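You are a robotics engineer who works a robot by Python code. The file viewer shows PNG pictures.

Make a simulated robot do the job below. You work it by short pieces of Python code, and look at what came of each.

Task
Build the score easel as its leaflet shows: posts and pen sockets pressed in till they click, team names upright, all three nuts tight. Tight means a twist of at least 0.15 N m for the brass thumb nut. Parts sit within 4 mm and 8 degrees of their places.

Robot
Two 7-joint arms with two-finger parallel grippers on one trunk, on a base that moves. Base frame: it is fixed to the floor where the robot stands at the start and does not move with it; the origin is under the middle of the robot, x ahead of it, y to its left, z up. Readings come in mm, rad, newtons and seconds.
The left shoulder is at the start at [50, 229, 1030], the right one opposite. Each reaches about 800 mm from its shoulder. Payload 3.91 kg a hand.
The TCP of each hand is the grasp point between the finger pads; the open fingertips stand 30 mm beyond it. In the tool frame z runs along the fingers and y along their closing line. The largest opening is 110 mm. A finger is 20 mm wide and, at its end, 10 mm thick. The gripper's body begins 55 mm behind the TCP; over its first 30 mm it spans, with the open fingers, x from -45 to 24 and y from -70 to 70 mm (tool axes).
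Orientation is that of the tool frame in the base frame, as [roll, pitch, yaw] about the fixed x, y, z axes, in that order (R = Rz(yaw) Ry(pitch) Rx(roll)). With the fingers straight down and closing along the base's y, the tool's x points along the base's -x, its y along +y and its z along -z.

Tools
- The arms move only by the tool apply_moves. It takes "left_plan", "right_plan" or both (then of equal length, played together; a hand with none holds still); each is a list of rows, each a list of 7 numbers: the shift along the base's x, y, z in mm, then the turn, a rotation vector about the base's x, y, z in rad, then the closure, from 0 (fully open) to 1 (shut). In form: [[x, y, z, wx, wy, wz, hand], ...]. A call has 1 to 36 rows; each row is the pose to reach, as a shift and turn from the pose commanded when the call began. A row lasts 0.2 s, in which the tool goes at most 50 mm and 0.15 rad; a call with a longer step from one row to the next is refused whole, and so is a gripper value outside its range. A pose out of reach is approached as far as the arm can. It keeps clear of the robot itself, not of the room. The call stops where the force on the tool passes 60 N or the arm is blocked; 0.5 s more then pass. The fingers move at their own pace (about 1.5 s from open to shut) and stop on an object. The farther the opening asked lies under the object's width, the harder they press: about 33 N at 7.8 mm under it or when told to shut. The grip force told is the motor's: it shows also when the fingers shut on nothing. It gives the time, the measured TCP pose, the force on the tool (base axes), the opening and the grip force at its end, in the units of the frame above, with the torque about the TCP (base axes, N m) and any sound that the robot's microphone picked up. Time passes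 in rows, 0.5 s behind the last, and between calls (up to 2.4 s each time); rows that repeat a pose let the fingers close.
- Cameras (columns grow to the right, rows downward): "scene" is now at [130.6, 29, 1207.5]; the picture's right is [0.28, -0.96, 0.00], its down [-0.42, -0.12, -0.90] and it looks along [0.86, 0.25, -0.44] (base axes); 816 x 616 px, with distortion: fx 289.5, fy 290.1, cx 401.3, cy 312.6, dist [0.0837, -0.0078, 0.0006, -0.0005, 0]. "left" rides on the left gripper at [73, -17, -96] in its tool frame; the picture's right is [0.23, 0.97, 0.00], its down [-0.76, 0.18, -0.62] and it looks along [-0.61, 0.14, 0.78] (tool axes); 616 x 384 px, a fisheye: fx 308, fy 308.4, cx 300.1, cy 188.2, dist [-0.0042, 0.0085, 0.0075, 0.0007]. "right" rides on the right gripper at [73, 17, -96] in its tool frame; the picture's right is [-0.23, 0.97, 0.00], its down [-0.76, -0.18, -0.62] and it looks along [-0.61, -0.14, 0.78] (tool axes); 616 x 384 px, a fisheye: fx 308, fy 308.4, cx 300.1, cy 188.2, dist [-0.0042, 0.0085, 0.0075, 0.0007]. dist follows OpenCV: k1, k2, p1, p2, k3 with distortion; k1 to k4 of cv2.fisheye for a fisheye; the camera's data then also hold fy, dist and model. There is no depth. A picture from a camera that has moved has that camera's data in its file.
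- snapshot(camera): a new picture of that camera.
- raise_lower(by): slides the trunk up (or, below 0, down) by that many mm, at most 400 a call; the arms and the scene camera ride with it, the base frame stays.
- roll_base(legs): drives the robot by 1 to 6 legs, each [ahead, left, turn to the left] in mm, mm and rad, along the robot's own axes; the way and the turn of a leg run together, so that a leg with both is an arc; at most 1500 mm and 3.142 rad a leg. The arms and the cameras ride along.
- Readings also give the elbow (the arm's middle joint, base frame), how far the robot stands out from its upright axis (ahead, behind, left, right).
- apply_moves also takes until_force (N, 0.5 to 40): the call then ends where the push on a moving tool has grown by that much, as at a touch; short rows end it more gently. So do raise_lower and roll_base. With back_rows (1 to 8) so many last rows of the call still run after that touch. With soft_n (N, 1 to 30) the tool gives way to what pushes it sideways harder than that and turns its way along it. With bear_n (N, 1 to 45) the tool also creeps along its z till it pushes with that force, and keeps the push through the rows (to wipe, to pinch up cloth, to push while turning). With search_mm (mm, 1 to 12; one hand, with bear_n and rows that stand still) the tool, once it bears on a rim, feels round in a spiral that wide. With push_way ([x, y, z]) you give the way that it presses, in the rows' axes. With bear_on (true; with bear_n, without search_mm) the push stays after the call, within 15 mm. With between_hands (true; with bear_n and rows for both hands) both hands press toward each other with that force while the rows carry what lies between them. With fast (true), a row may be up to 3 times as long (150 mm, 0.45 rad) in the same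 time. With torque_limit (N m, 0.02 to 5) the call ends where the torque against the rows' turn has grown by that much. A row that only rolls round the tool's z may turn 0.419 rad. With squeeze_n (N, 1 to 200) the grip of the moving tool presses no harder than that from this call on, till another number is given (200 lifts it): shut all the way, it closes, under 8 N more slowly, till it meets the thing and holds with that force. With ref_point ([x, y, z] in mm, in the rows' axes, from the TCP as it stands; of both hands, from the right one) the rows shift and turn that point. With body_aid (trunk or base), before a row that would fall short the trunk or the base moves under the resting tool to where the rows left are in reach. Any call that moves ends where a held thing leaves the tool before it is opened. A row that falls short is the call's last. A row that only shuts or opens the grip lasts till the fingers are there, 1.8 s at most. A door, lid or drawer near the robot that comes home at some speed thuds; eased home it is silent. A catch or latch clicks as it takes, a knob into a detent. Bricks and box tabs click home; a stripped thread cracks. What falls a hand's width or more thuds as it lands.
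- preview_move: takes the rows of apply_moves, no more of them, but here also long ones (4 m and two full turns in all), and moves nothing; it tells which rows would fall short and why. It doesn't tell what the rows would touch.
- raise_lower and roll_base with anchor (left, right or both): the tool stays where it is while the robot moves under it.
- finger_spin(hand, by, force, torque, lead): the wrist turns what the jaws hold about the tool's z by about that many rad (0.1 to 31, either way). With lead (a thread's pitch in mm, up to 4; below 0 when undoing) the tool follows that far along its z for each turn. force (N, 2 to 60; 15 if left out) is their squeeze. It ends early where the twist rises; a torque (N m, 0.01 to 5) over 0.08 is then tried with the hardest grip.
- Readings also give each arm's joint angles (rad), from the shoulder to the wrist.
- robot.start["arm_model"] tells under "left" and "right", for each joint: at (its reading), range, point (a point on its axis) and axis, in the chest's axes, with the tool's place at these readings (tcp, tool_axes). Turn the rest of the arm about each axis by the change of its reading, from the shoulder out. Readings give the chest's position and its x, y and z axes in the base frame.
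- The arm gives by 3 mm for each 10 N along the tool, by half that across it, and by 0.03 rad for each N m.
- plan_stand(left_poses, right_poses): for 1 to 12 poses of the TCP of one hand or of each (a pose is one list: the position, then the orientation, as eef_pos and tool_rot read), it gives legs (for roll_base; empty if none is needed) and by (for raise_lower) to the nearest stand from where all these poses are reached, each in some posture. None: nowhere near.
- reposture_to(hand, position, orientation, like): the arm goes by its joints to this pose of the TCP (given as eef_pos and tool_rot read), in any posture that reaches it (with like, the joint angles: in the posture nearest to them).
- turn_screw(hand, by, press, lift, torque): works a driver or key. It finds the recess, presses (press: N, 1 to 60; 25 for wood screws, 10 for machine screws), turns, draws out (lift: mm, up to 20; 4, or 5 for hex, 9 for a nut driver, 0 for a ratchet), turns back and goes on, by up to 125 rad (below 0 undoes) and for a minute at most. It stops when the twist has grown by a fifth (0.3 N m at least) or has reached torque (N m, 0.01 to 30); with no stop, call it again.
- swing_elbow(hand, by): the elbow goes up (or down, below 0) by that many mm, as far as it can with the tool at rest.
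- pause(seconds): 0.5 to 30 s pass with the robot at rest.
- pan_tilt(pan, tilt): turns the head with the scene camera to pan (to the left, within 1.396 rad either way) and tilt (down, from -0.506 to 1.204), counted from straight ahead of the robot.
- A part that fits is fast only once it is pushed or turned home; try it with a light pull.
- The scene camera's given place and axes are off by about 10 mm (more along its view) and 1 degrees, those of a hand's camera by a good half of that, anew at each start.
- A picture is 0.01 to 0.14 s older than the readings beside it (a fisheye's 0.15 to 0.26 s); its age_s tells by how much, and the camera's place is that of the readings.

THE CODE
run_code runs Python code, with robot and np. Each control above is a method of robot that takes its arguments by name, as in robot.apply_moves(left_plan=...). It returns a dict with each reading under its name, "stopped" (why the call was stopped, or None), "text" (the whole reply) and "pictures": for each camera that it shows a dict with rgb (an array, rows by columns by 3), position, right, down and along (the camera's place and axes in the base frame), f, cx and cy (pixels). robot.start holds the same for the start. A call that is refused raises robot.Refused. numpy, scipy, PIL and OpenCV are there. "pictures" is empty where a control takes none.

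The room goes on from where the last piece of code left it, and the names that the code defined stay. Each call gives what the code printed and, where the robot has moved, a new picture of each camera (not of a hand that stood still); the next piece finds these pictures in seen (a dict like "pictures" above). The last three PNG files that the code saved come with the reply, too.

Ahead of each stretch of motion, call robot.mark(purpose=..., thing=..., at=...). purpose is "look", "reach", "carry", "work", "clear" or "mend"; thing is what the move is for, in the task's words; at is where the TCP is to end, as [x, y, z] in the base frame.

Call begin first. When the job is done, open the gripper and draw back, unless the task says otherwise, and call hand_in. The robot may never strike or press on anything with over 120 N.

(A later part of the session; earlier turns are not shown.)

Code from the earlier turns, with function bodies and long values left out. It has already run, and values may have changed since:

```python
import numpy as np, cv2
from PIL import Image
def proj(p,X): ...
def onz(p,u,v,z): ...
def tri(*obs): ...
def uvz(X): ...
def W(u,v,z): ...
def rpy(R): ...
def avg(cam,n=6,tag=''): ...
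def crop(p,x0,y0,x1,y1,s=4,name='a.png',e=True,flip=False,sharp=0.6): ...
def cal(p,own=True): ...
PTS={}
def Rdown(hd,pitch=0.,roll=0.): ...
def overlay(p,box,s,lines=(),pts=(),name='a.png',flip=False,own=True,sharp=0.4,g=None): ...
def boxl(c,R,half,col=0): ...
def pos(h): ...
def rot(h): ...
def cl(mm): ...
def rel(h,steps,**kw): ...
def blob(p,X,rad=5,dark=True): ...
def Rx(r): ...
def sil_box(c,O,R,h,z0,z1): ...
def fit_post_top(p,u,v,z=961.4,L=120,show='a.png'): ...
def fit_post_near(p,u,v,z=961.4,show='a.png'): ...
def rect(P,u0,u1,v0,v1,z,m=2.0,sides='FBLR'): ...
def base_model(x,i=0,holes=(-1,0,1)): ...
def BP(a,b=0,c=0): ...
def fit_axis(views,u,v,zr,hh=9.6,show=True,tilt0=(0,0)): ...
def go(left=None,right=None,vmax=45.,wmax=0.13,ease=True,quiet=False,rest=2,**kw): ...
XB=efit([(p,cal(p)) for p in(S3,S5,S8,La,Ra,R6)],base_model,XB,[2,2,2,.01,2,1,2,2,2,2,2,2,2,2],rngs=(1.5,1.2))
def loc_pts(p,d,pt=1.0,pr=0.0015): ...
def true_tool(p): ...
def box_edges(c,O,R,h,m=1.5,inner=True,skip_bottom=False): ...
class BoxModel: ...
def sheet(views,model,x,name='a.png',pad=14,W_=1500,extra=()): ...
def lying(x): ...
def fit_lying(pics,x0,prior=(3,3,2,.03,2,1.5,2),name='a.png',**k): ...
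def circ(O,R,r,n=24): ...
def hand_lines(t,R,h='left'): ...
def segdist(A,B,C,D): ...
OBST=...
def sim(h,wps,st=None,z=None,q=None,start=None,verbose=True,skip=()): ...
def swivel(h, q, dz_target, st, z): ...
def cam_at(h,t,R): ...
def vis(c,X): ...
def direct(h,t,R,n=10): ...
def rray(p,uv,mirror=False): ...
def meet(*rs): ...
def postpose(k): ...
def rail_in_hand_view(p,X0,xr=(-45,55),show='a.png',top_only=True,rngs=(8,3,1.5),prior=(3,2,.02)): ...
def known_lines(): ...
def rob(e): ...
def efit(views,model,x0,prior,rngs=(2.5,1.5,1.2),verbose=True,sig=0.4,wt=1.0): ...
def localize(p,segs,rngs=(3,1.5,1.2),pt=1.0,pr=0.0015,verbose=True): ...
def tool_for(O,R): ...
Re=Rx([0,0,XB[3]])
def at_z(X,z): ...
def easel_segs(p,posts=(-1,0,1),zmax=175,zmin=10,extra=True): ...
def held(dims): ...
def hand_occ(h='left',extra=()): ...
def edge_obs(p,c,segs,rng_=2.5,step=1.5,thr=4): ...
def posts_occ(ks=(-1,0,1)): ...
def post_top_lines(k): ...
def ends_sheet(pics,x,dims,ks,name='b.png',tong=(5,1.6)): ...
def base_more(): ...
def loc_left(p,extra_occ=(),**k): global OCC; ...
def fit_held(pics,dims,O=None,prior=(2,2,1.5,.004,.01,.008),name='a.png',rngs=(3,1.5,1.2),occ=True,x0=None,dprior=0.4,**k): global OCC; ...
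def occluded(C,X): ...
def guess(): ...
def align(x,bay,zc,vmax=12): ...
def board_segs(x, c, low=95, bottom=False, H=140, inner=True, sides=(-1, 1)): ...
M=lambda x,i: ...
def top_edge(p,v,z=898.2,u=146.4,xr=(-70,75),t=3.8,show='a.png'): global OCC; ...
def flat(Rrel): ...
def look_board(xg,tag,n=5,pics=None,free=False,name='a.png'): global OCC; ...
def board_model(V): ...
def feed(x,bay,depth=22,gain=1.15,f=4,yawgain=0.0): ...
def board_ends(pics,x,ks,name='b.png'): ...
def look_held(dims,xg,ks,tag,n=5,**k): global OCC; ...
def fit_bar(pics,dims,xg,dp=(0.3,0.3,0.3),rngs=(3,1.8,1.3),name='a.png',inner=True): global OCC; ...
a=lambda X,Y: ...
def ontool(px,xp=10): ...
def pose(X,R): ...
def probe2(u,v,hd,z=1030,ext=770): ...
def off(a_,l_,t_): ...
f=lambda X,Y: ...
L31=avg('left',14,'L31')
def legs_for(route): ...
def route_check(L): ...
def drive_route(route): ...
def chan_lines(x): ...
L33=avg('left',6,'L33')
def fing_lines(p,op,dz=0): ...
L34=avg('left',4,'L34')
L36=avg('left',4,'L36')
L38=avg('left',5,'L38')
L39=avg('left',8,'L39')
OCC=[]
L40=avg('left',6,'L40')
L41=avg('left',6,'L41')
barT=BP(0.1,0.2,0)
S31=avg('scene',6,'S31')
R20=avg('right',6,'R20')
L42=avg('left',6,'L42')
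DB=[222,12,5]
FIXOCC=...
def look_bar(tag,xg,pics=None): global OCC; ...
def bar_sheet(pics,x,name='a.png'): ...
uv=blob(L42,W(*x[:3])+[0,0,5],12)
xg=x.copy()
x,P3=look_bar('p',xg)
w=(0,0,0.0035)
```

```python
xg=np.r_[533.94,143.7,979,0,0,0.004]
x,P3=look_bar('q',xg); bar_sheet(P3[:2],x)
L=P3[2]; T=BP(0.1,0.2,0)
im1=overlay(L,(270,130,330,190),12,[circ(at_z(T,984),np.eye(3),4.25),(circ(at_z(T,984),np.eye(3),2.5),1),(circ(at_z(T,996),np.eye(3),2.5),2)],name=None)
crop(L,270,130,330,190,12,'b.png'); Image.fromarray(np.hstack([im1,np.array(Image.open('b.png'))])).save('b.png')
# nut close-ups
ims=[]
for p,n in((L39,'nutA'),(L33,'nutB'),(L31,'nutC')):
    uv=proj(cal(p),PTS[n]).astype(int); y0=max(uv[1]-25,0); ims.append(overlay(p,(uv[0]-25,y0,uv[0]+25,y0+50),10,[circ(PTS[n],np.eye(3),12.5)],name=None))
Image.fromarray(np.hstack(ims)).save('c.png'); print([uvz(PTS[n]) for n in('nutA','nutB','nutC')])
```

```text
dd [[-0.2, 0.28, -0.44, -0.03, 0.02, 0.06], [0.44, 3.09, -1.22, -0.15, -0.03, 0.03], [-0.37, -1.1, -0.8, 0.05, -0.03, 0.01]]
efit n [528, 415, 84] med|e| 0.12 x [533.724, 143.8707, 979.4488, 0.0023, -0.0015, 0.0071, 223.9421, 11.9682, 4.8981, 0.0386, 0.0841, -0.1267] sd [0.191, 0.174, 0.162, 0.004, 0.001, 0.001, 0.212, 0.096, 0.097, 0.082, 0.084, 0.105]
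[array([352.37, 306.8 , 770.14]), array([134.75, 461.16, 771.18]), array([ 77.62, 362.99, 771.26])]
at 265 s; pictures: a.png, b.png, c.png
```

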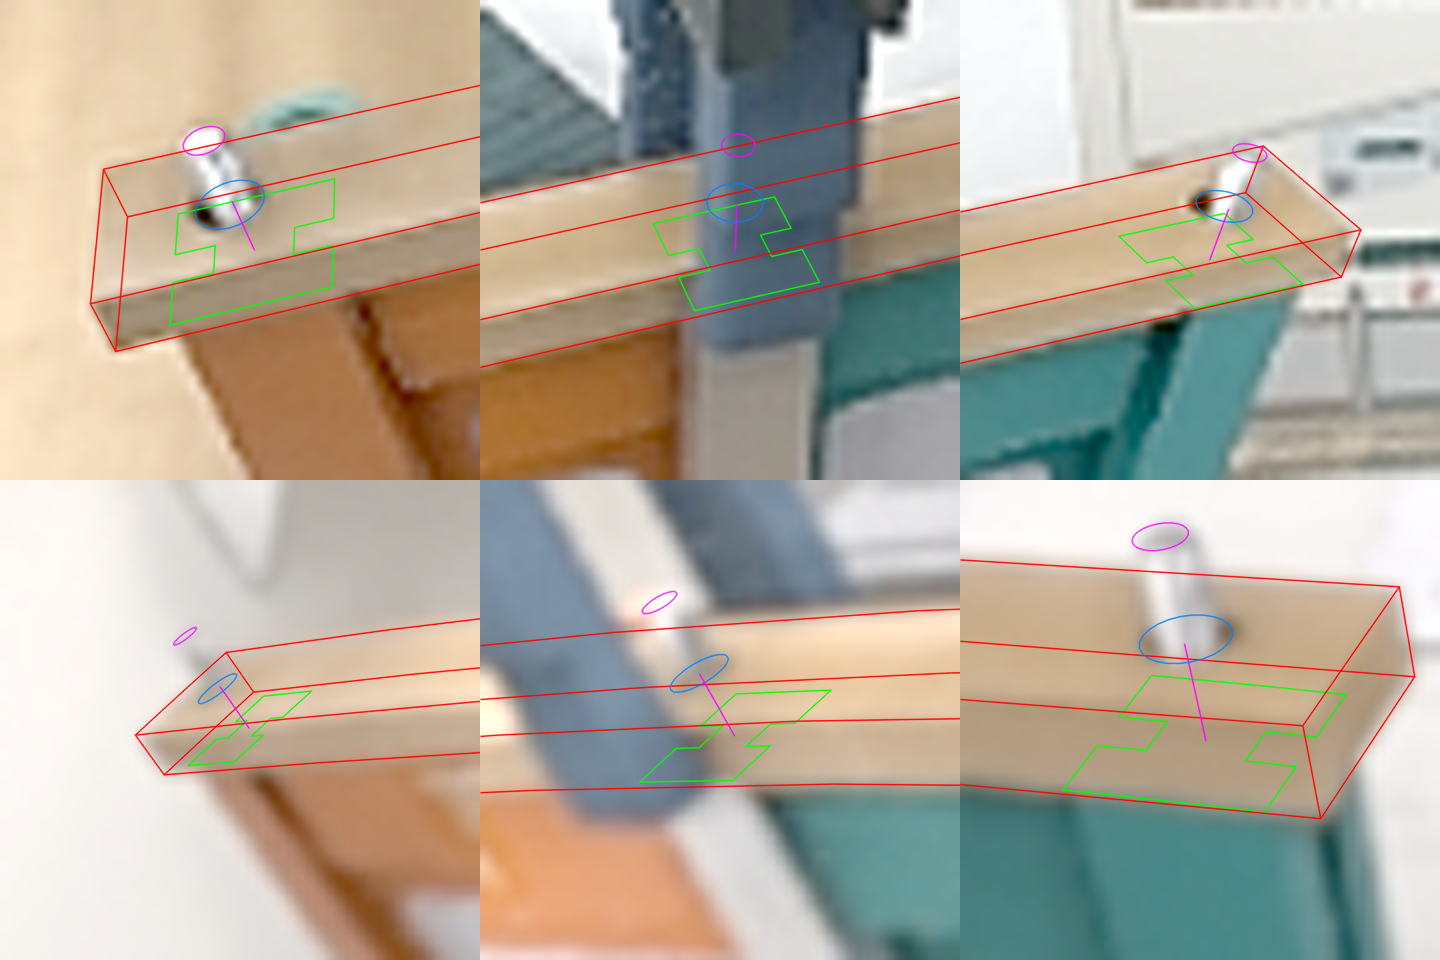

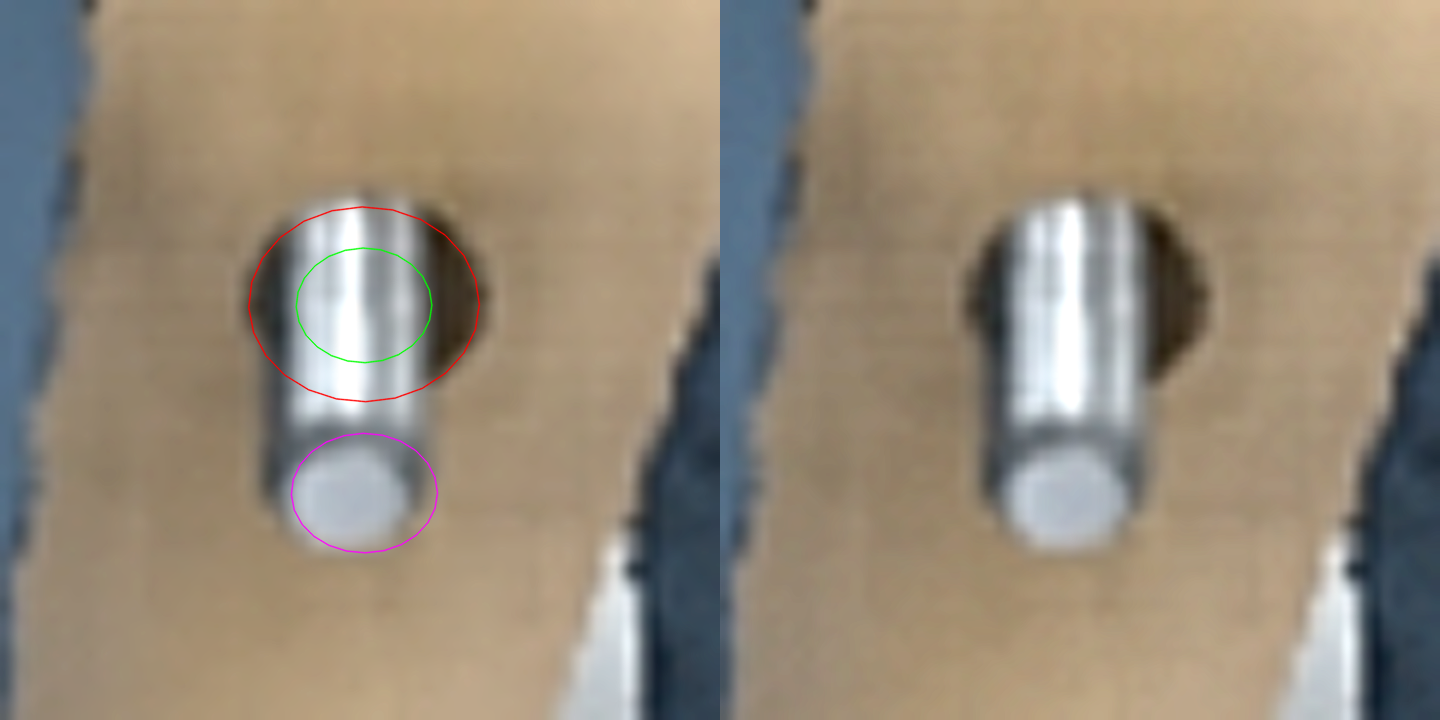

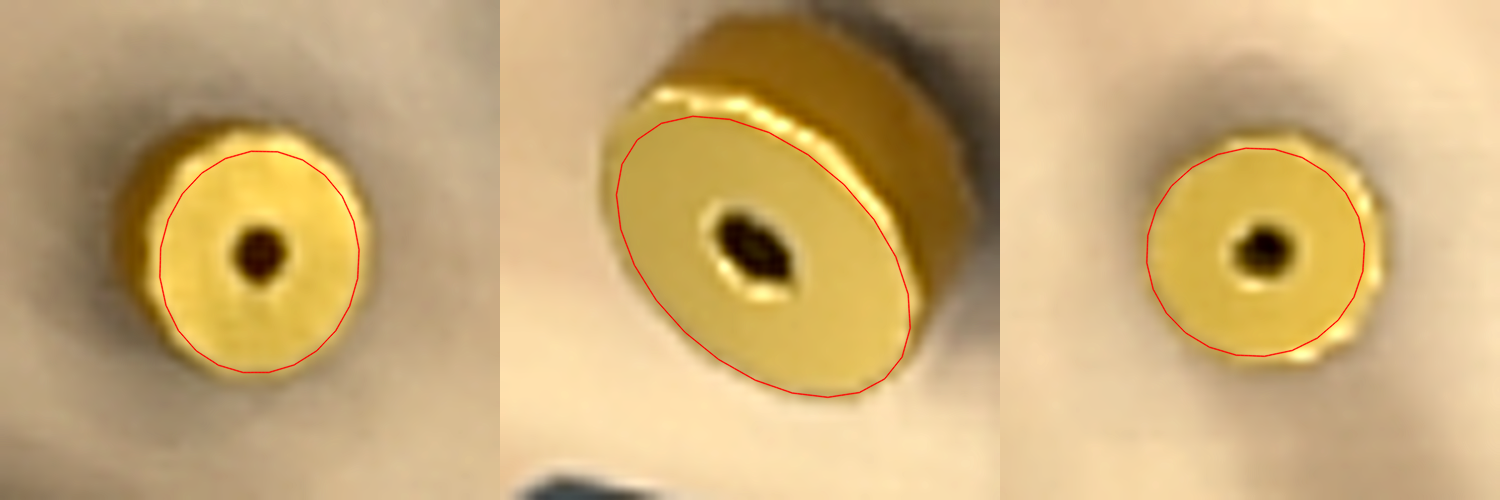

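```python
OBST['bar']=(W(310,143,984),W(758,144,984),14)
FIXOCC.append((W(533.8,143.8,979.3),Re,np.array([226,13.5,6.5])))
p0=pos('left'); Rn=Rdown(140); nA=uvz(PTS['nutA'])
wps=[(at_z(p0,1052),rot('left')),(W(400,270,1040),Rdown(70)),(W(nA[0],nA[1],920),Rn),(W(nA[0],nA[1],822),Rn),(W(nA[0],nA[1],788.5),Rn)]
q=sim('left',wps)
robot.mark(purpose='clear',thing='top bar',at=[float(a) for a in at_z(p0,1052)])
rel('left',[((0,0,0),None,cl(44))],quiet=True)
go(left=[(at_z(p0,1052),rot('left'))],rest=0,quiet=True)
robot.mark(purpose='reach',thing='brass thumb nut',at=[float(a) for a in W(nA[0],nA[1],788.5)])
r=go(left=wps[1:4],wmax=0.145)
def nut_fit(p,X0,name='a.png',free_z=False,R=np.eye(3)):
    # fit top rim (r=14) and hole to the picture
    c=cal(p); uv=blob(p,X0,9); X=onz(c,*uv,X0[2])
    uv=proj(c,X).astype(int)
    overlay(p,(uv[0]-50,uv[1]-50,uv[0]+50,uv[1]+50),10,[circ(X,R,14),circ(X,R,3),(circ(X-[0,0,14.3],R,14),1)],name=name); return X
L43=avg('left',6,'L43'); t,R=true_tool(L43); X=nut_fit(L43,at_z(PTS['nutA'],770)); print(uvz(t),uvz(X),uvz(X)-uvz(t))
```

```text
at [ 533.  144. 1052.] q [ 1.86  0.64 -1.59  1.83  1.83 -1.66  0.27] elbow [ 240.  202. 1210.] err 0.000
  at [ 400.  270. 1040.] q [ 1.91  1.06 -1.71  1.77  1.76 -1.69  1.  ] elbow [ 115.  184. 1189.] err 0.000
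  at [352. 307. 920.] q [ 1.73  1.18 -1.85  1.73  1.61 -1.43  2.05] elbow [  85.  175. 1152.] err 0.001
  at [352. 307. 822.] q [ 1.54  1.12 -1.93  1.65  1.52 -1.19  2.06] elbow [ 102.  184. 1125.] err 0.000
  at [352. 307. 788.] q [ 1.48  1.08 -1.95  1.6   1.51 -1.11  2.06] elbow [ 112.  187. 1113.] err 0.000
  margin (np.float64(0.31), 6) maxerr 0.001 {}
t 271.5 stopped: None
  left uvz [351.16 306.01 819.6 ] z [-0.0, -0.002, -1.0] y [-0.645, -0.764, 0.002] Fuvz [ 0.45 -0.5  -1.  ] T [-0.01 -0.02 -0.01] open 43.7 gf 0.1 
    q [1.539, 1.122, -1.929, 1.663, 1.52, -1.19, 2.059] elbow [ 101.  184. 1123.] chest 1134.5
  >> left joints allow a turn about the tool's z of: [5.061, -0.873]
  >> stops so far: 1
[351.6  306.28 818.74] [352.35 308.23 770.  ] [  0.76   1.94 -48.74]
at 272 s; pictures: scene, left, a.png
```

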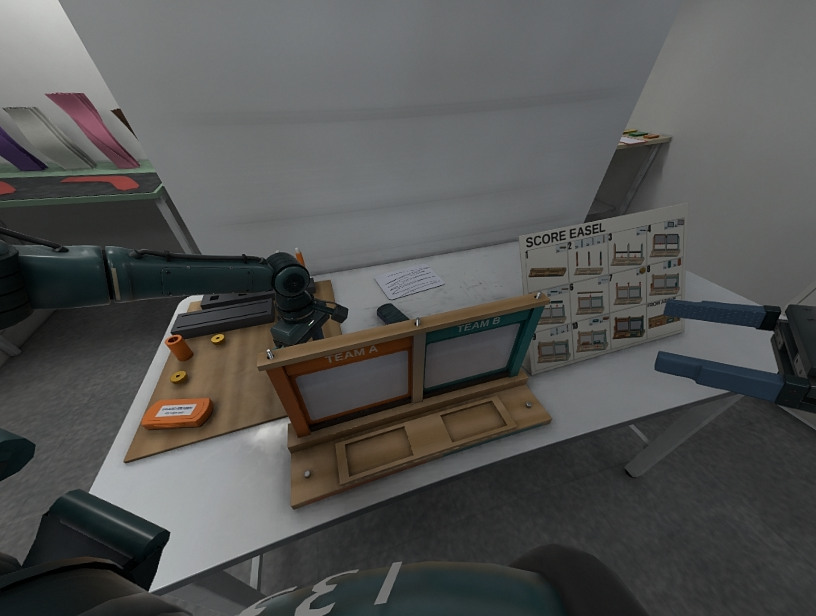

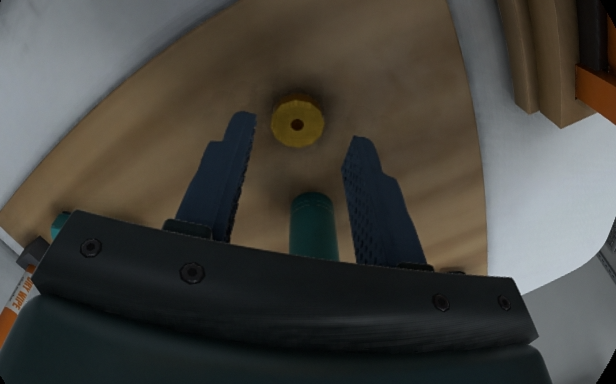

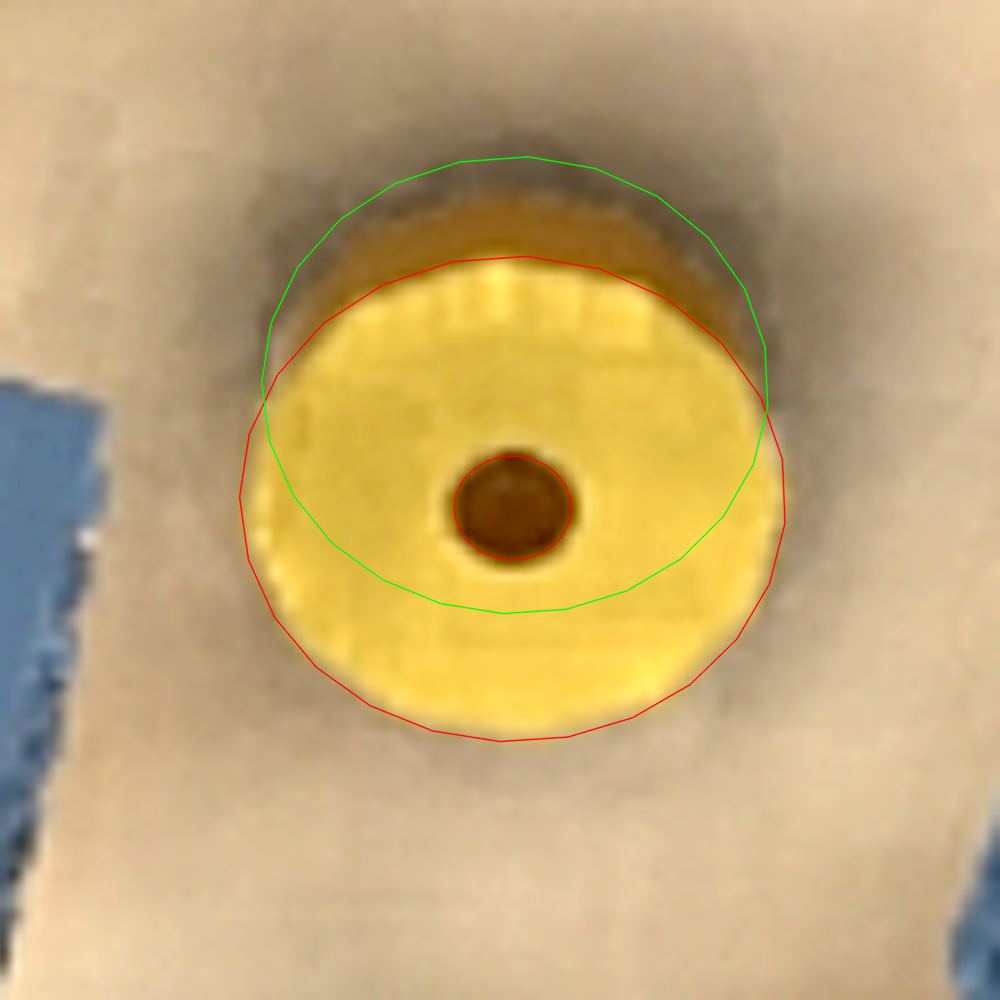

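```python
uv1=blob(L43,X,9); uv2=blob(L39,PTS['nutA'],4); uv3=blob(L38,PTS['nutA'],3)
for o in [((cal(L43),*uv1),(cal(L39),*uv2)),((cal(L43),*uv1),(cal(L38),*uv3)),((cal(L39),*uv2),(cal(L38),*uv3))]:
    Xt,e=tri(*o); print(uvz(Xt),e)
ims=[]
for p in (L41,L40,L34,L36):
    Xn=PTS['nutB']; uv=proj(cal(p),Xn).astype(int); x0=min(max(uv[0]-28,0),560); y0=uv[1]-28
    ims.append(np.vstack([overlay(p,(x0,y0,x0+56,y0+56),7,Ls,name=None,g=0.6) for Ls in([],[circ(at_z(Xn,770),np.eye(3),13.5),(circ(at_z(Xn,755.7),np.eye(3),13.5),1)])]))
Image.fromarray(np.hstack(ims)).save('a.png')
```

```text
[351.44 308.53 767.22] [array([ 0.3, -0.8]), array([ 0.4, -0.1])]
[352.69 307.28 771.04] [array([ 1.3, -0.4]), array([0.2, 0.5])]
[352.04 306.29 771.03] [array([0.2, 0.4]), array([ 0.1, -0.4])]
at 272 s; pictures: a.png
```

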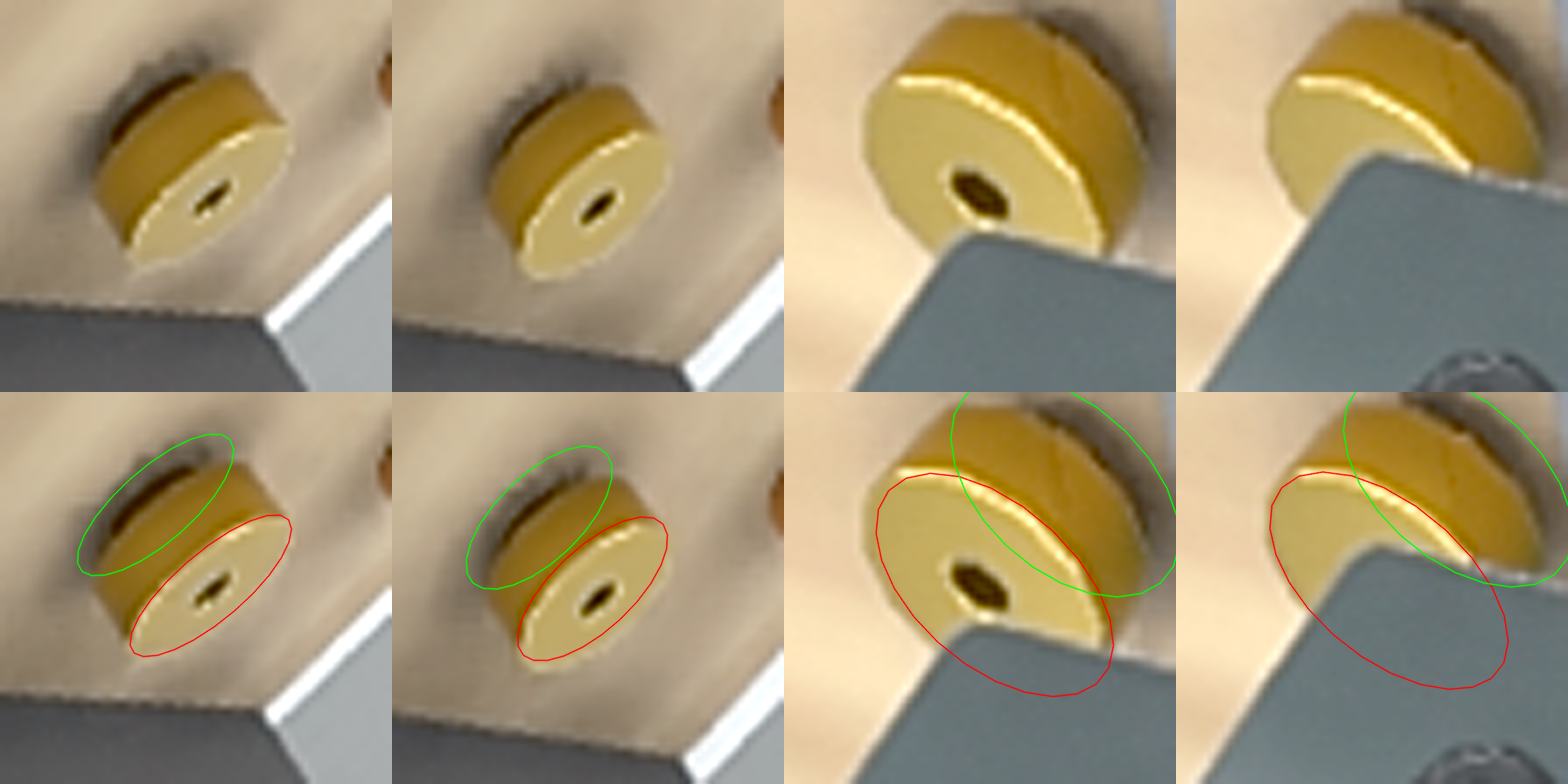

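```python
r=rel('left',[((0.9,1.7,-z),) for z in (6,14,21,26,29,30.5,30.5)],until_force=3)
r=rel('left',[((0,0,0),None,1.0)]*2)
L44=avg('left',6,'L44'); t,R=true_tool(L44); X=nut_fit(L44,at_z(X,770.5)); print(uvz(t),uvz(X),'in tool',R.T@(X-t))
```

```text
t 273.3 stopped: None
  left uvz [352.22 308.26 791.7 ] z [-0.0, -0.002, -1.0] y [-0.645, -0.764, 0.002] Fuvz [-0.29 -0.08 -0.3 ] T [-0.03 -0.02  0.01] open 43.7 gf 0.0 
    q [1.473, 1.084, -1.932, 1.604, 1.506, -1.126, 2.049] elbow [ 110.  187. 1110.] chest 1134.5
  >> left joints allow a turn about the tool's z of: [5.061, -0.873]
  >> stops so far: 1
t 274.3 stopped: None
  left uvz [352.47 308.85 791.7 ] z [-0.0, -0.002, -1.0] y [-0.645, -0.764, 0.002] Fuvz [ 1.26  0.34 -0.3 ] T [ 0.04 -0.03 -0.01] open 26.6 gf 33.3 
    q [1.473, 1.082, -1.932, 1.6, 1.506, -1.127, 2.047] elbow [ 110.  184. 1110.] chest 1134.5
  >> left joints allow a turn about the tool's z of: [5.061, -0.873]
  >> stops so far: 1
[352.49 311.03 789.82] [353.59 310.24 770.5 ] in tool [ 1.35 -0.17 19.32]
at 274 s; pictures: scene, left, a.png
```

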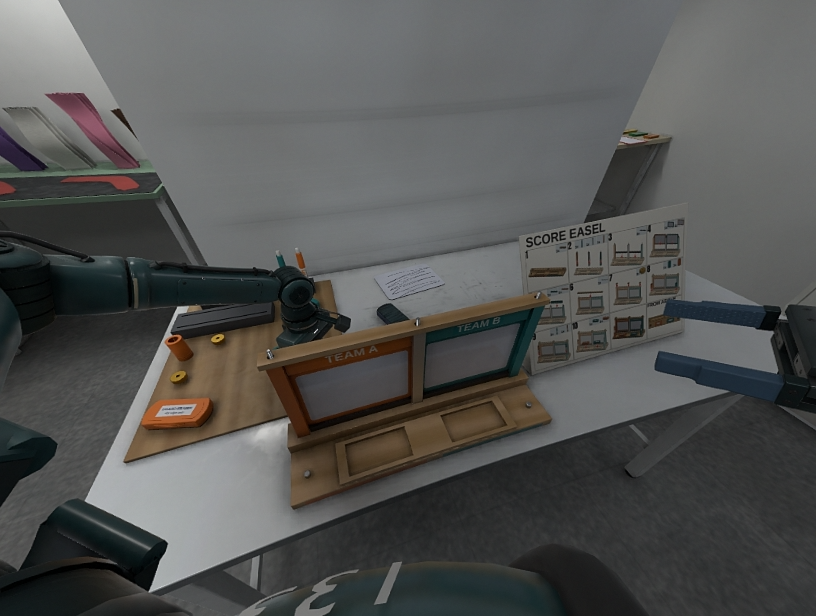

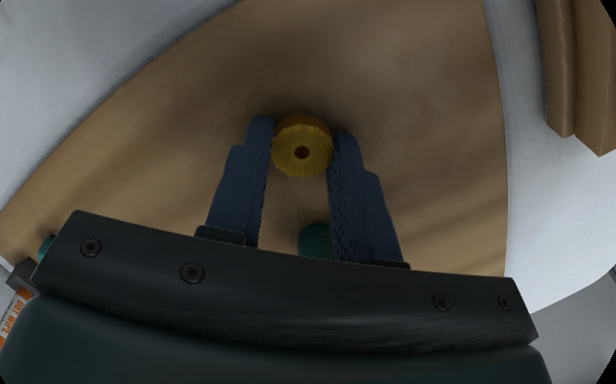

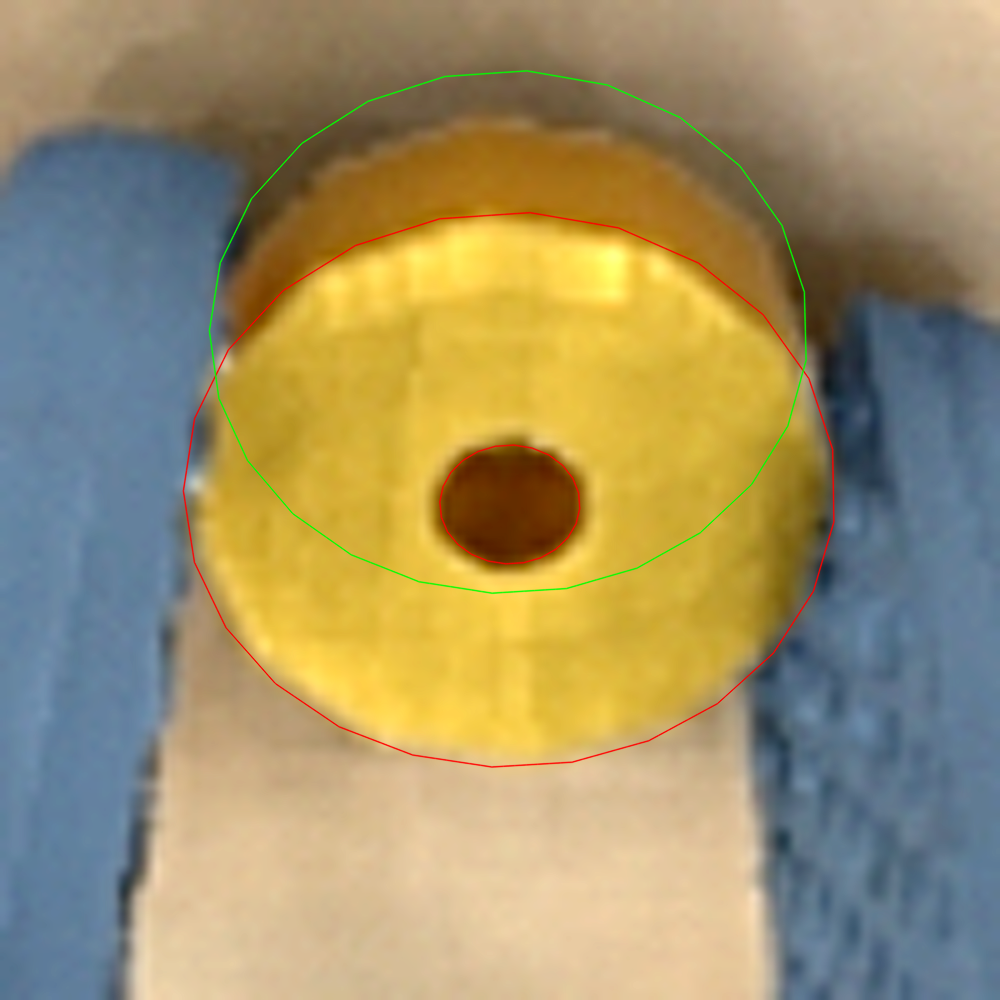

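```python
NUT=np.array([0.9,-0.2,20.2])
STUD={k:at_z(BP(k*XB[4]+0.1,0.2,0),996) for k in(-1,0,1)}
def nut_tcp(k,h,R): return STUD[k]+[0,0,h+14.8]-R@NUT
p0=pos('left'); tp=nut_tcp(0,38,Rn)
wps=[(at_z(p0,900),Rn),(W(400,285,1045),Rn),(at_z(tp,1072),Rn),(tp,)]; sim('left',wps)
robot.mark(purpose='carry',thing='brass thumb nut',at=[float(a) for a in nut_tcp(0,0,Rn)])
r=go(left=wps[:2]+wps[3:])
L45=avg('left',6,'L45'); t,R=true_tool(L45); uv=proj(cal(L45),STUD[0]).astype(int)
overlay(L45,(uv[0]-50,uv[1]-40,uv[0]+50,uv[1]+80),10,[circ(STUD[0],np.eye(3),2.2),(circ(at_z(STUD[0],984),np.eye(3),4.25),1),(circ(t+R@NUT,R,13.5),3),(circ(t+R@NUT,R,3.1),3)],name='a.png')
```

```text
at [352. 308. 900.] q [ 1.68  1.17 -1.85  1.72  1.59 -1.39  2.05] elbow [  87.  177. 1144.] err 0.000
  at [ 400.  285. 1045.] q [ 1.92  1.04 -1.72  1.7   1.77 -1.7   2.17] elbow [ 119.  186. 1192.] err 0.000
  at [ 533.  144. 1072.] q [ 1.96  0.63 -1.65  1.8   1.91 -1.65  2.68] elbow [ 238.  195. 1232.] err 0.000
  at [ 533.  144. 1069.] q [ 1.96  0.63 -1.65  1.81  1.91 -1.64  2.68] elbow [ 238.  196. 1231.] err 0.000
  margin (np.float64(0.3), 6) maxerr 0.000 {}
t 277.3 stopped: None
  left uvz [ 531.92  143.36 1067.4 ] z [-0.0, -0.0, -1.0] y [-0.637, -0.77, 0.001] Fuvz [ 0.54 -0.48 -0.4 ] T [ 0.01  0.   -0.02] open 26.6 gf 32.6 
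    q [1.96, 0.639, -1.667, 1.812, 1.906, -1.632, 2.684] elbow [ 236.  195. 1233.] chest 1137.1
  >> left joints allow a turn about the tool's z of: [5.76, -0.349]
  >> stops so far: 1
at 277 s; pictures: scene, left, a.png
```

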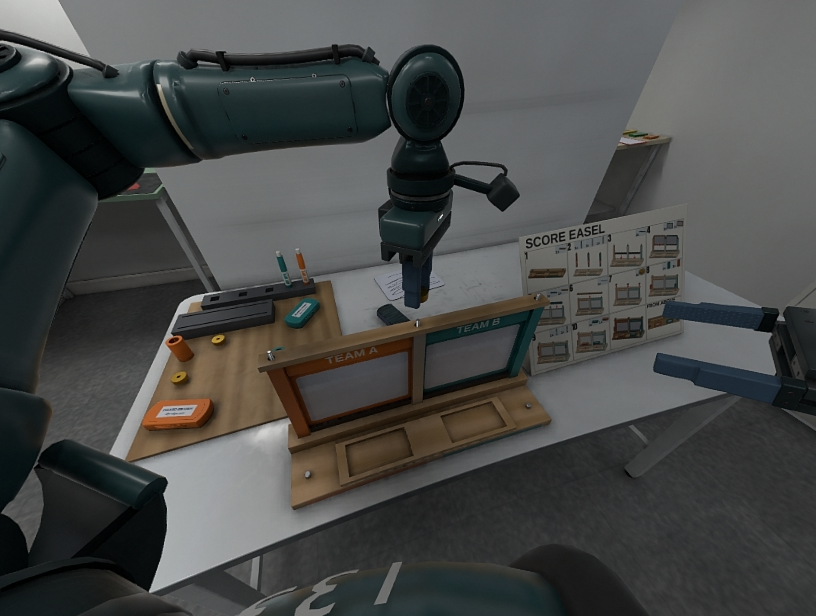

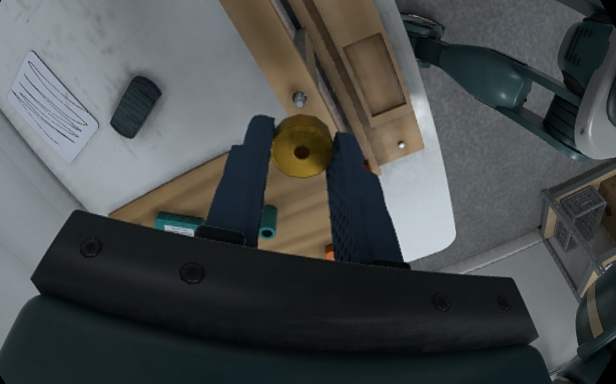

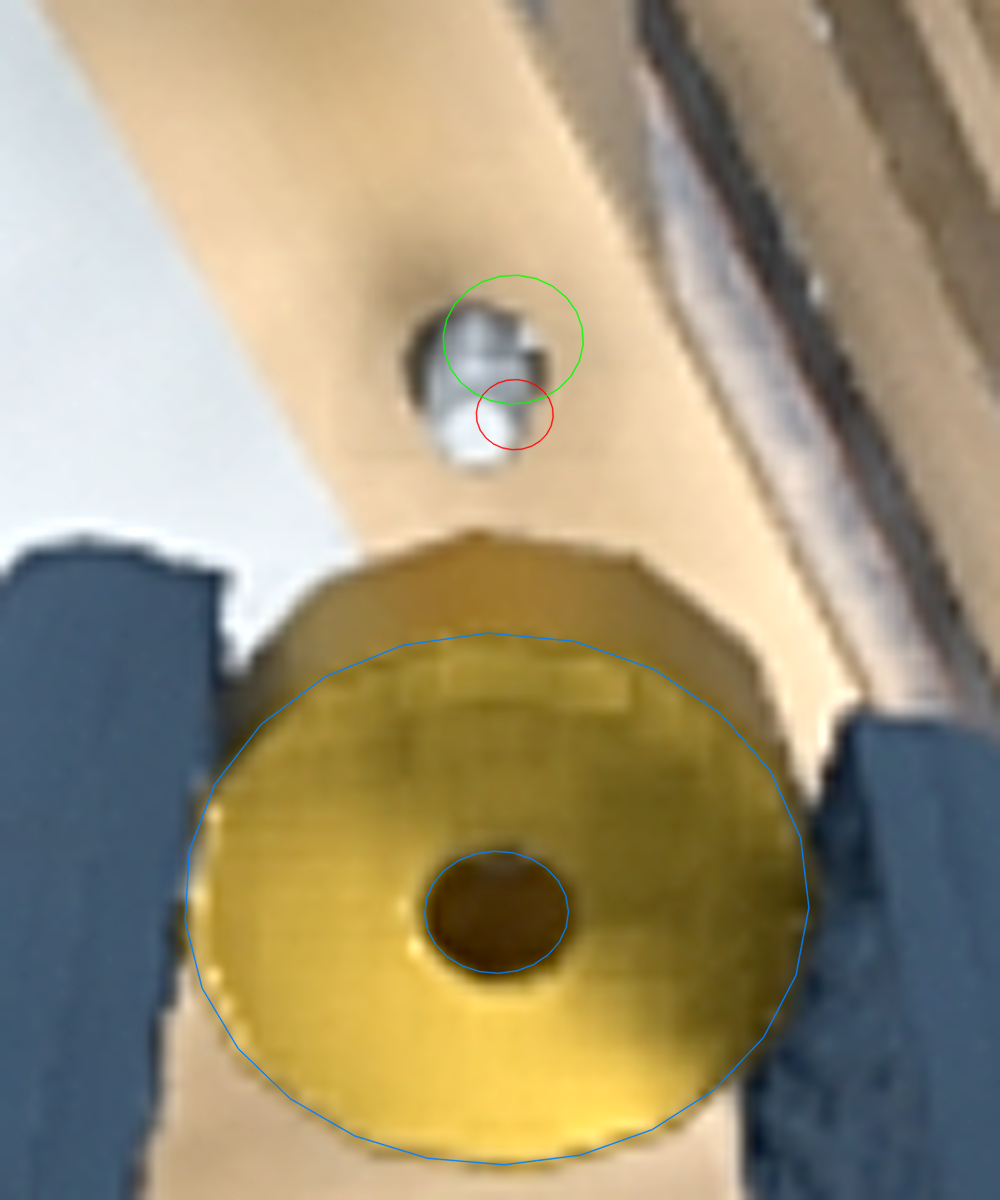

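```python
x0,y0=uv[0]-50,uv[1]-40; px=(x0+(477+.5)/10-.5,y0+(436+.5)/10-.5)
Xs=onz(cal(L45),*px,996); N=t+R@(NUT+[0,0,14.8]); print('raw',uvz(Xs),uvz(N),uvz(Xs)-uvz(N))
def loc_hand(p,nut=True,**k):
    global OCC
    t,R=true_tool(p); OCC=hand_occ()[:3]+FIXOCC+posts_occ()+([(t+R@(NUT+[0,0,7]),R,np.array([15,15,9]))] if nut else [])
    try: return localize(p,base_model(XB,holes=()),pt=1.5,**k)
    finally: OCC=[]
loc_hand(L45,rngs=(4,2,1.2)); t,R=true_tool(L45); Xs=onz(cal(L45),*px,996); N=t+R@(NUT+[0,0,14.8]); print('loc',uvz(Xs),uvz(N),uvz(Xs)-uvz(N),uvz(STUD[0]))
print(uvz(pos('left')))
```

```text
raw [533.66 146.23 996.  ] [ 532.79  145.53 1032.77] [  0.87   0.7  -36.77]
loc L45 230 med 0.16 [ 1.49 -0.4   0.02] [-0.    0.01  0.03]
loc [533.34 144.67 996.  ] [ 532.38  144.03 1032.51] [  0.95   0.64 -36.51] [533.94 143.71 996.  ]
[ 532.28  143.59 1067.88]
at 277 s; pictures: none, as the robot has not moved
```

```python
XsM=Xs.copy()
r=rel('left',[((0.9,0.65,-z),) for z in (8,18,27,32,33.5,33.5,33.5)])
def nut_check(Xs,tag):
    global OCC
    L=avg('left',5,'L'+tag); S=avg('scene',5,'S'+tag); R_=avg('right',5,'R'+tag)
    loc_hand(L,rngs=(4,2,1.2)); t,R=true_tool(L); N=t+R@(NUT+[0,0,14.8]); d=uvz(Xs)-uvz(N); print('stud - nut bottom',d)
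    OCC=hand_occ()+FIXOCC+hand_occ('right')[:3]
    try:
        for p in(S,R_): localize(p,easel_segs(p,zmax=150),verbose=False)
    finally: OCC=[]
    ims=[]
    for p in(S,R_):
        uv=proj(cal(p),Xs+[0,0,5]).astype(int); uv=np.clip(uv,24,np.array(p['rgb'].shape[1::-1])-24)
        Ls=[circ(t+R@NUT,R,13.5),circ(t+R@(NUT+[0,0,10]),R,13.5),(circ(N,R,9),3),(circ(Xs,R,2.5),2),(circ(at_z(Xs,984),R,3),2)]
        ims.append(np.vstack([overlay(p,(uv[0]-24,uv[1]-24,uv[0]+24,uv[1]+24),12,l,name=None,sharp=0.2,g=0.55) for l in(Ls,[])]))
    Image.fromarray(np.hstack(ims)).save('a.png'); return d,L
d,L46=nut_check(XsM,'46')
```

```text
t 278.7 stopped: None
  left uvz [ 533.11  147.4  1036.6 ] z [-0.0, -0.0, -1.0] y [-0.637, -0.77, 0.001] Fuvz [ 0.95 -0.06  0.2 ] T [ 0.03 -0.01 -0.03] open 26.6 gf 32.8 
    q [1.902, 0.644, -1.695, 1.84, 1.845, -1.576, 2.695] elbow [ 236.  199. 1219.] chest 1137.1
  >> left joints allow a turn about the tool's z of: [5.76, -0.349]
  >> stops so far: 1
loc L46 267 med 0.16 [ 1.39 -1.23 -0.17] [ 0.01 -0.    0.04]
stud - nut bottom [-1.57 -0.46 -3.23]
at 279 s; pictures: scene, left, a.png
```

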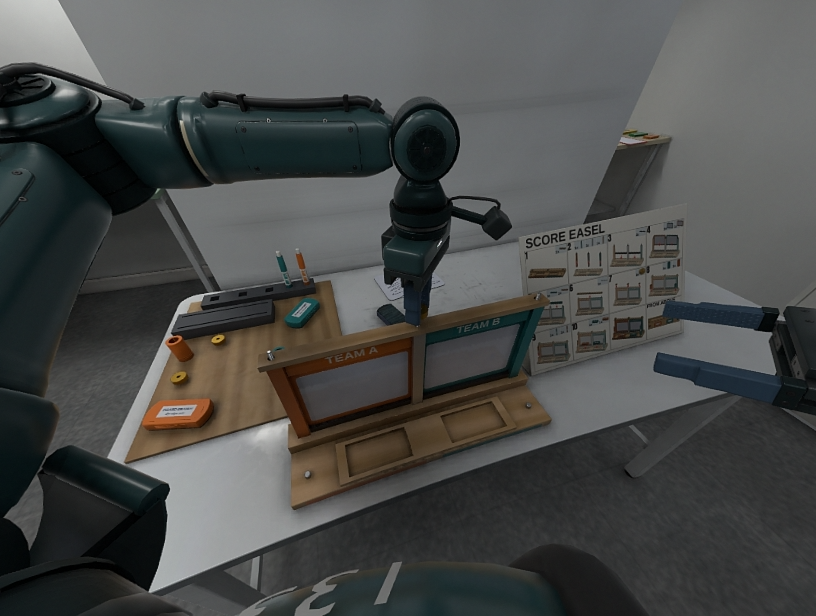

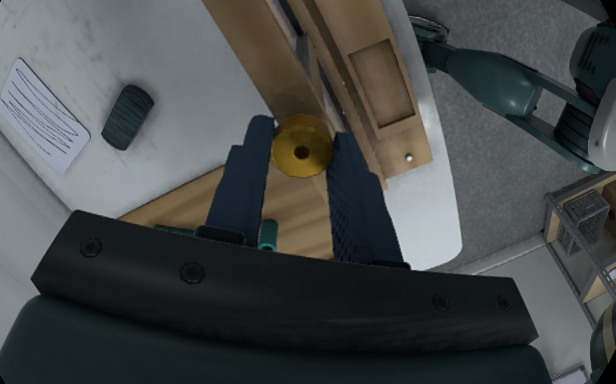

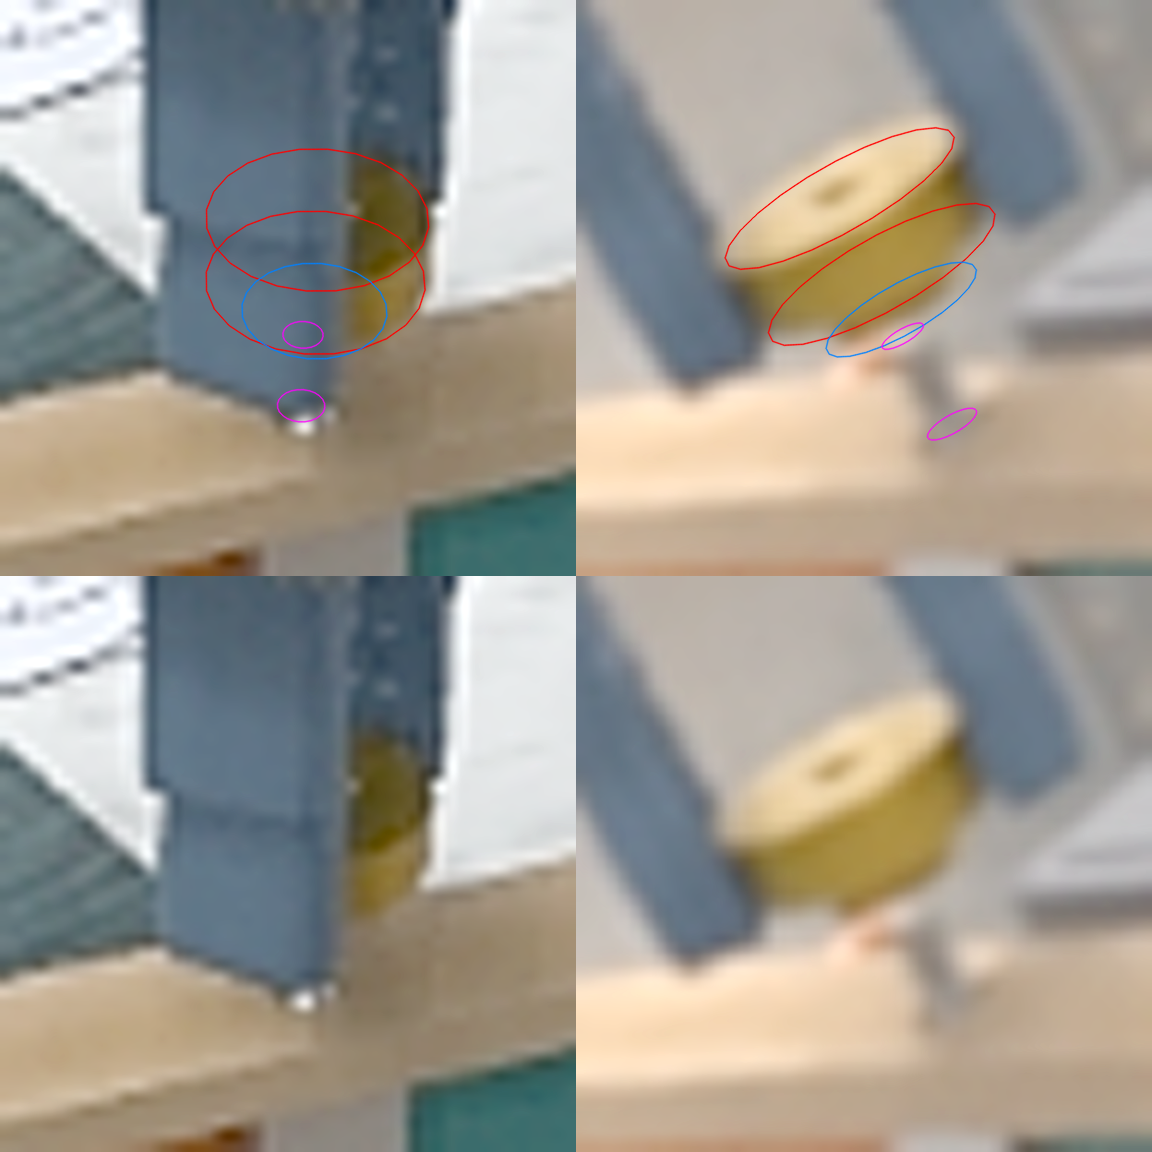

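```python
r=rel('left',[((-1.5,-0.6,-z),) for z in (0,0.5,1.5,2.5,3.5,4.5,5.5,6.5,7.5,8.5)],until_force=3)
d,L46=nut_check(XsM,'47')
```

```text
t 281.1 stopped: None
  left uvz [ 533.16  144.93 1026.6 ] z [0.0, 0.002, -1.0] y [-0.637, -0.77, -0.002] Fuvz [-0.52  1.93  0.6 ] T [ 0.05 -0.02  0.  ] open 26.6 gf 33.7 
    q [1.887, 0.648, -1.702, 1.857, 1.826, -1.56, 2.707] elbow [ 238.  201. 1215.] chest 1137.1
  >> left joints allow a turn about the tool's z of: [5.76, -0.349]
  >> stops so far: 1
loc L47 295 med 0.15 [ 1.41 -0.66 -0.06] [ 0.    0.03 -0.  ]
stud - nut bottom [-0.67  1.79  5.14]
at 281 s; pictures: scene, left, a.png
```

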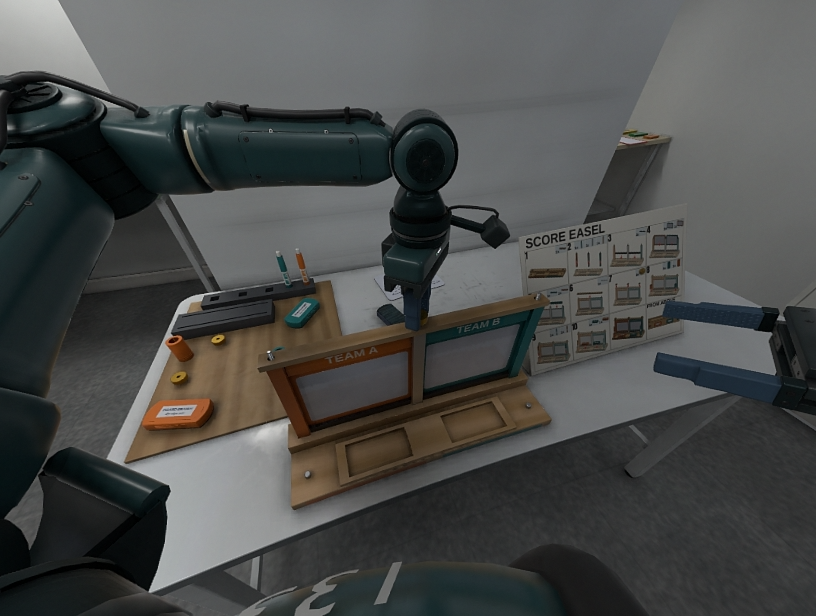

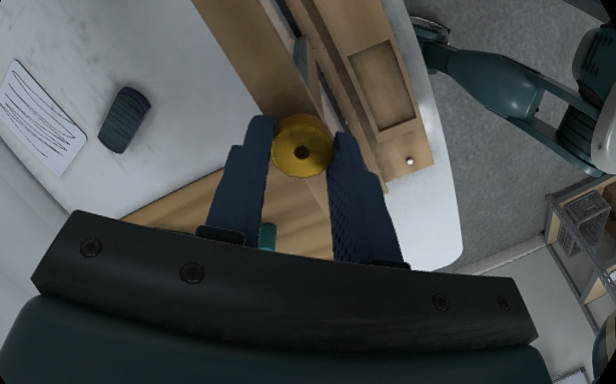

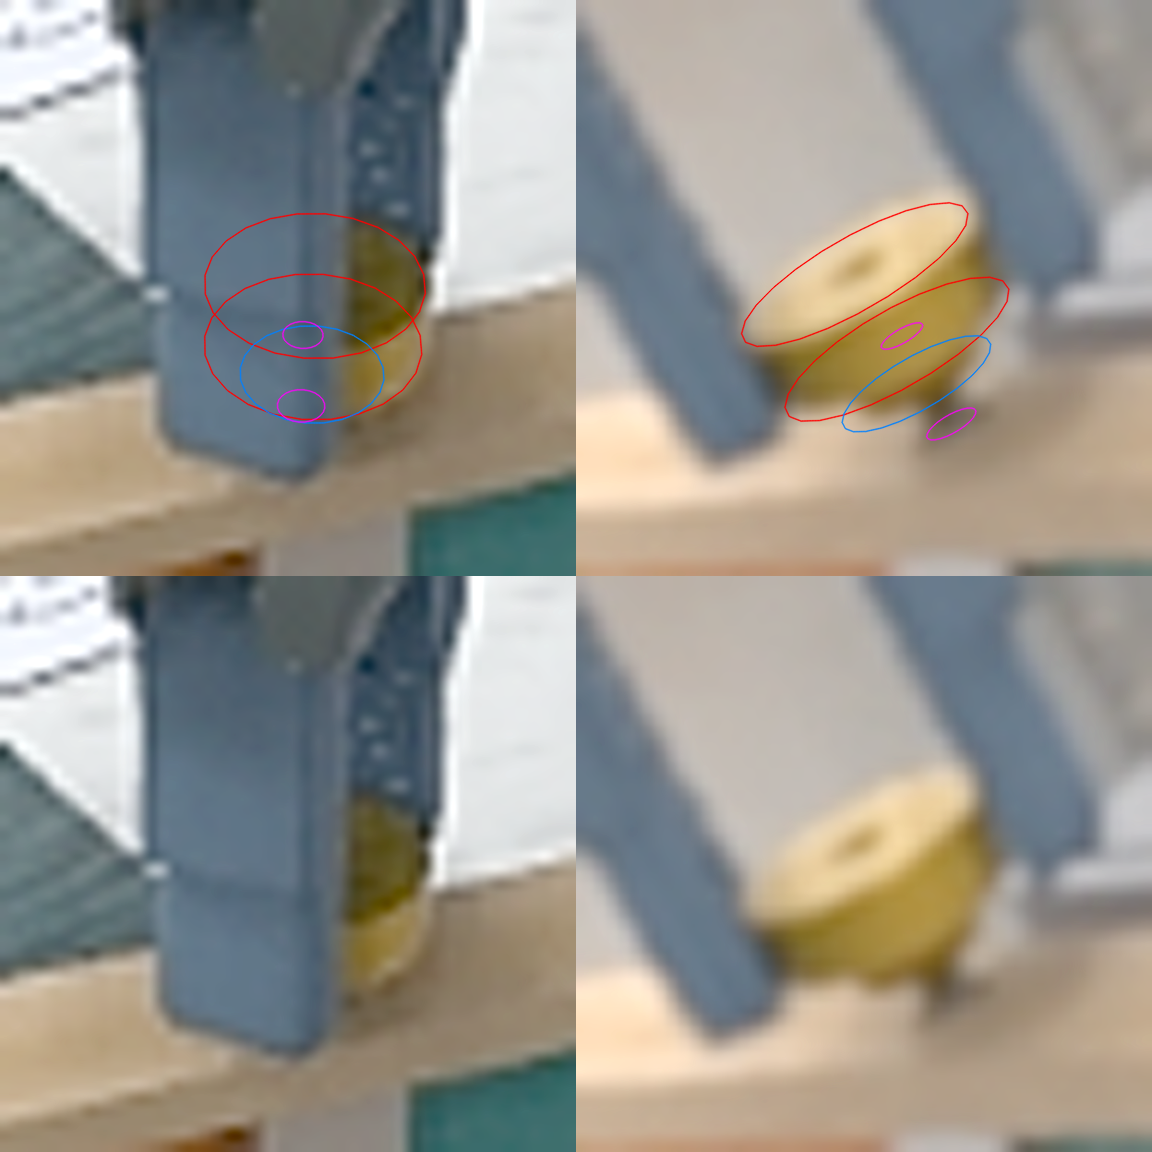

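```python
r=rel('left',[((-0.1,0.4,-z),) for z in (0.7,1.4,2.1,2.8,3.5,4.2,5,6)],until_force=3.5)
d,L46=nut_check(XsM,'48')
```

```text
t 282.5 stopped: stopped in row 5 (left hand): the force on the tool changed by as much as was asked; the commanded pose now lies on the row's line, as far along as the tool got
  left uvz [ 531.42  144.05 1023.1 ] z [0.0, 0.002, -1.0] y [-0.637, -0.77, -0.002] Fuvz [1.03 3.49 0.4 ] T [ 0.07  0.01 -0.05] open 26.6 gf 33.1 
    q [1.881, 0.649, -1.703, 1.859, 1.82, -1.557, 2.707] elbow [ 240.  201. 1214.] chest 1137.1
  >> left joints allow a turn about the tool's z of: [5.76, -0.349]
  >> stops so far: 1
  >> stopped in row 5 (left hand): the force on the tool changed by as much as was asked; the commanded pose now lies on the row's line, as far along as the tool got
loc L48 245 med 0.12 [ 0.99 -1.9   0.25] [ 0.03 -0.    0.02]
stud - nut bottom [-0.44  0.69  8.17]
at 282 s; pictures: scene, a.png
```

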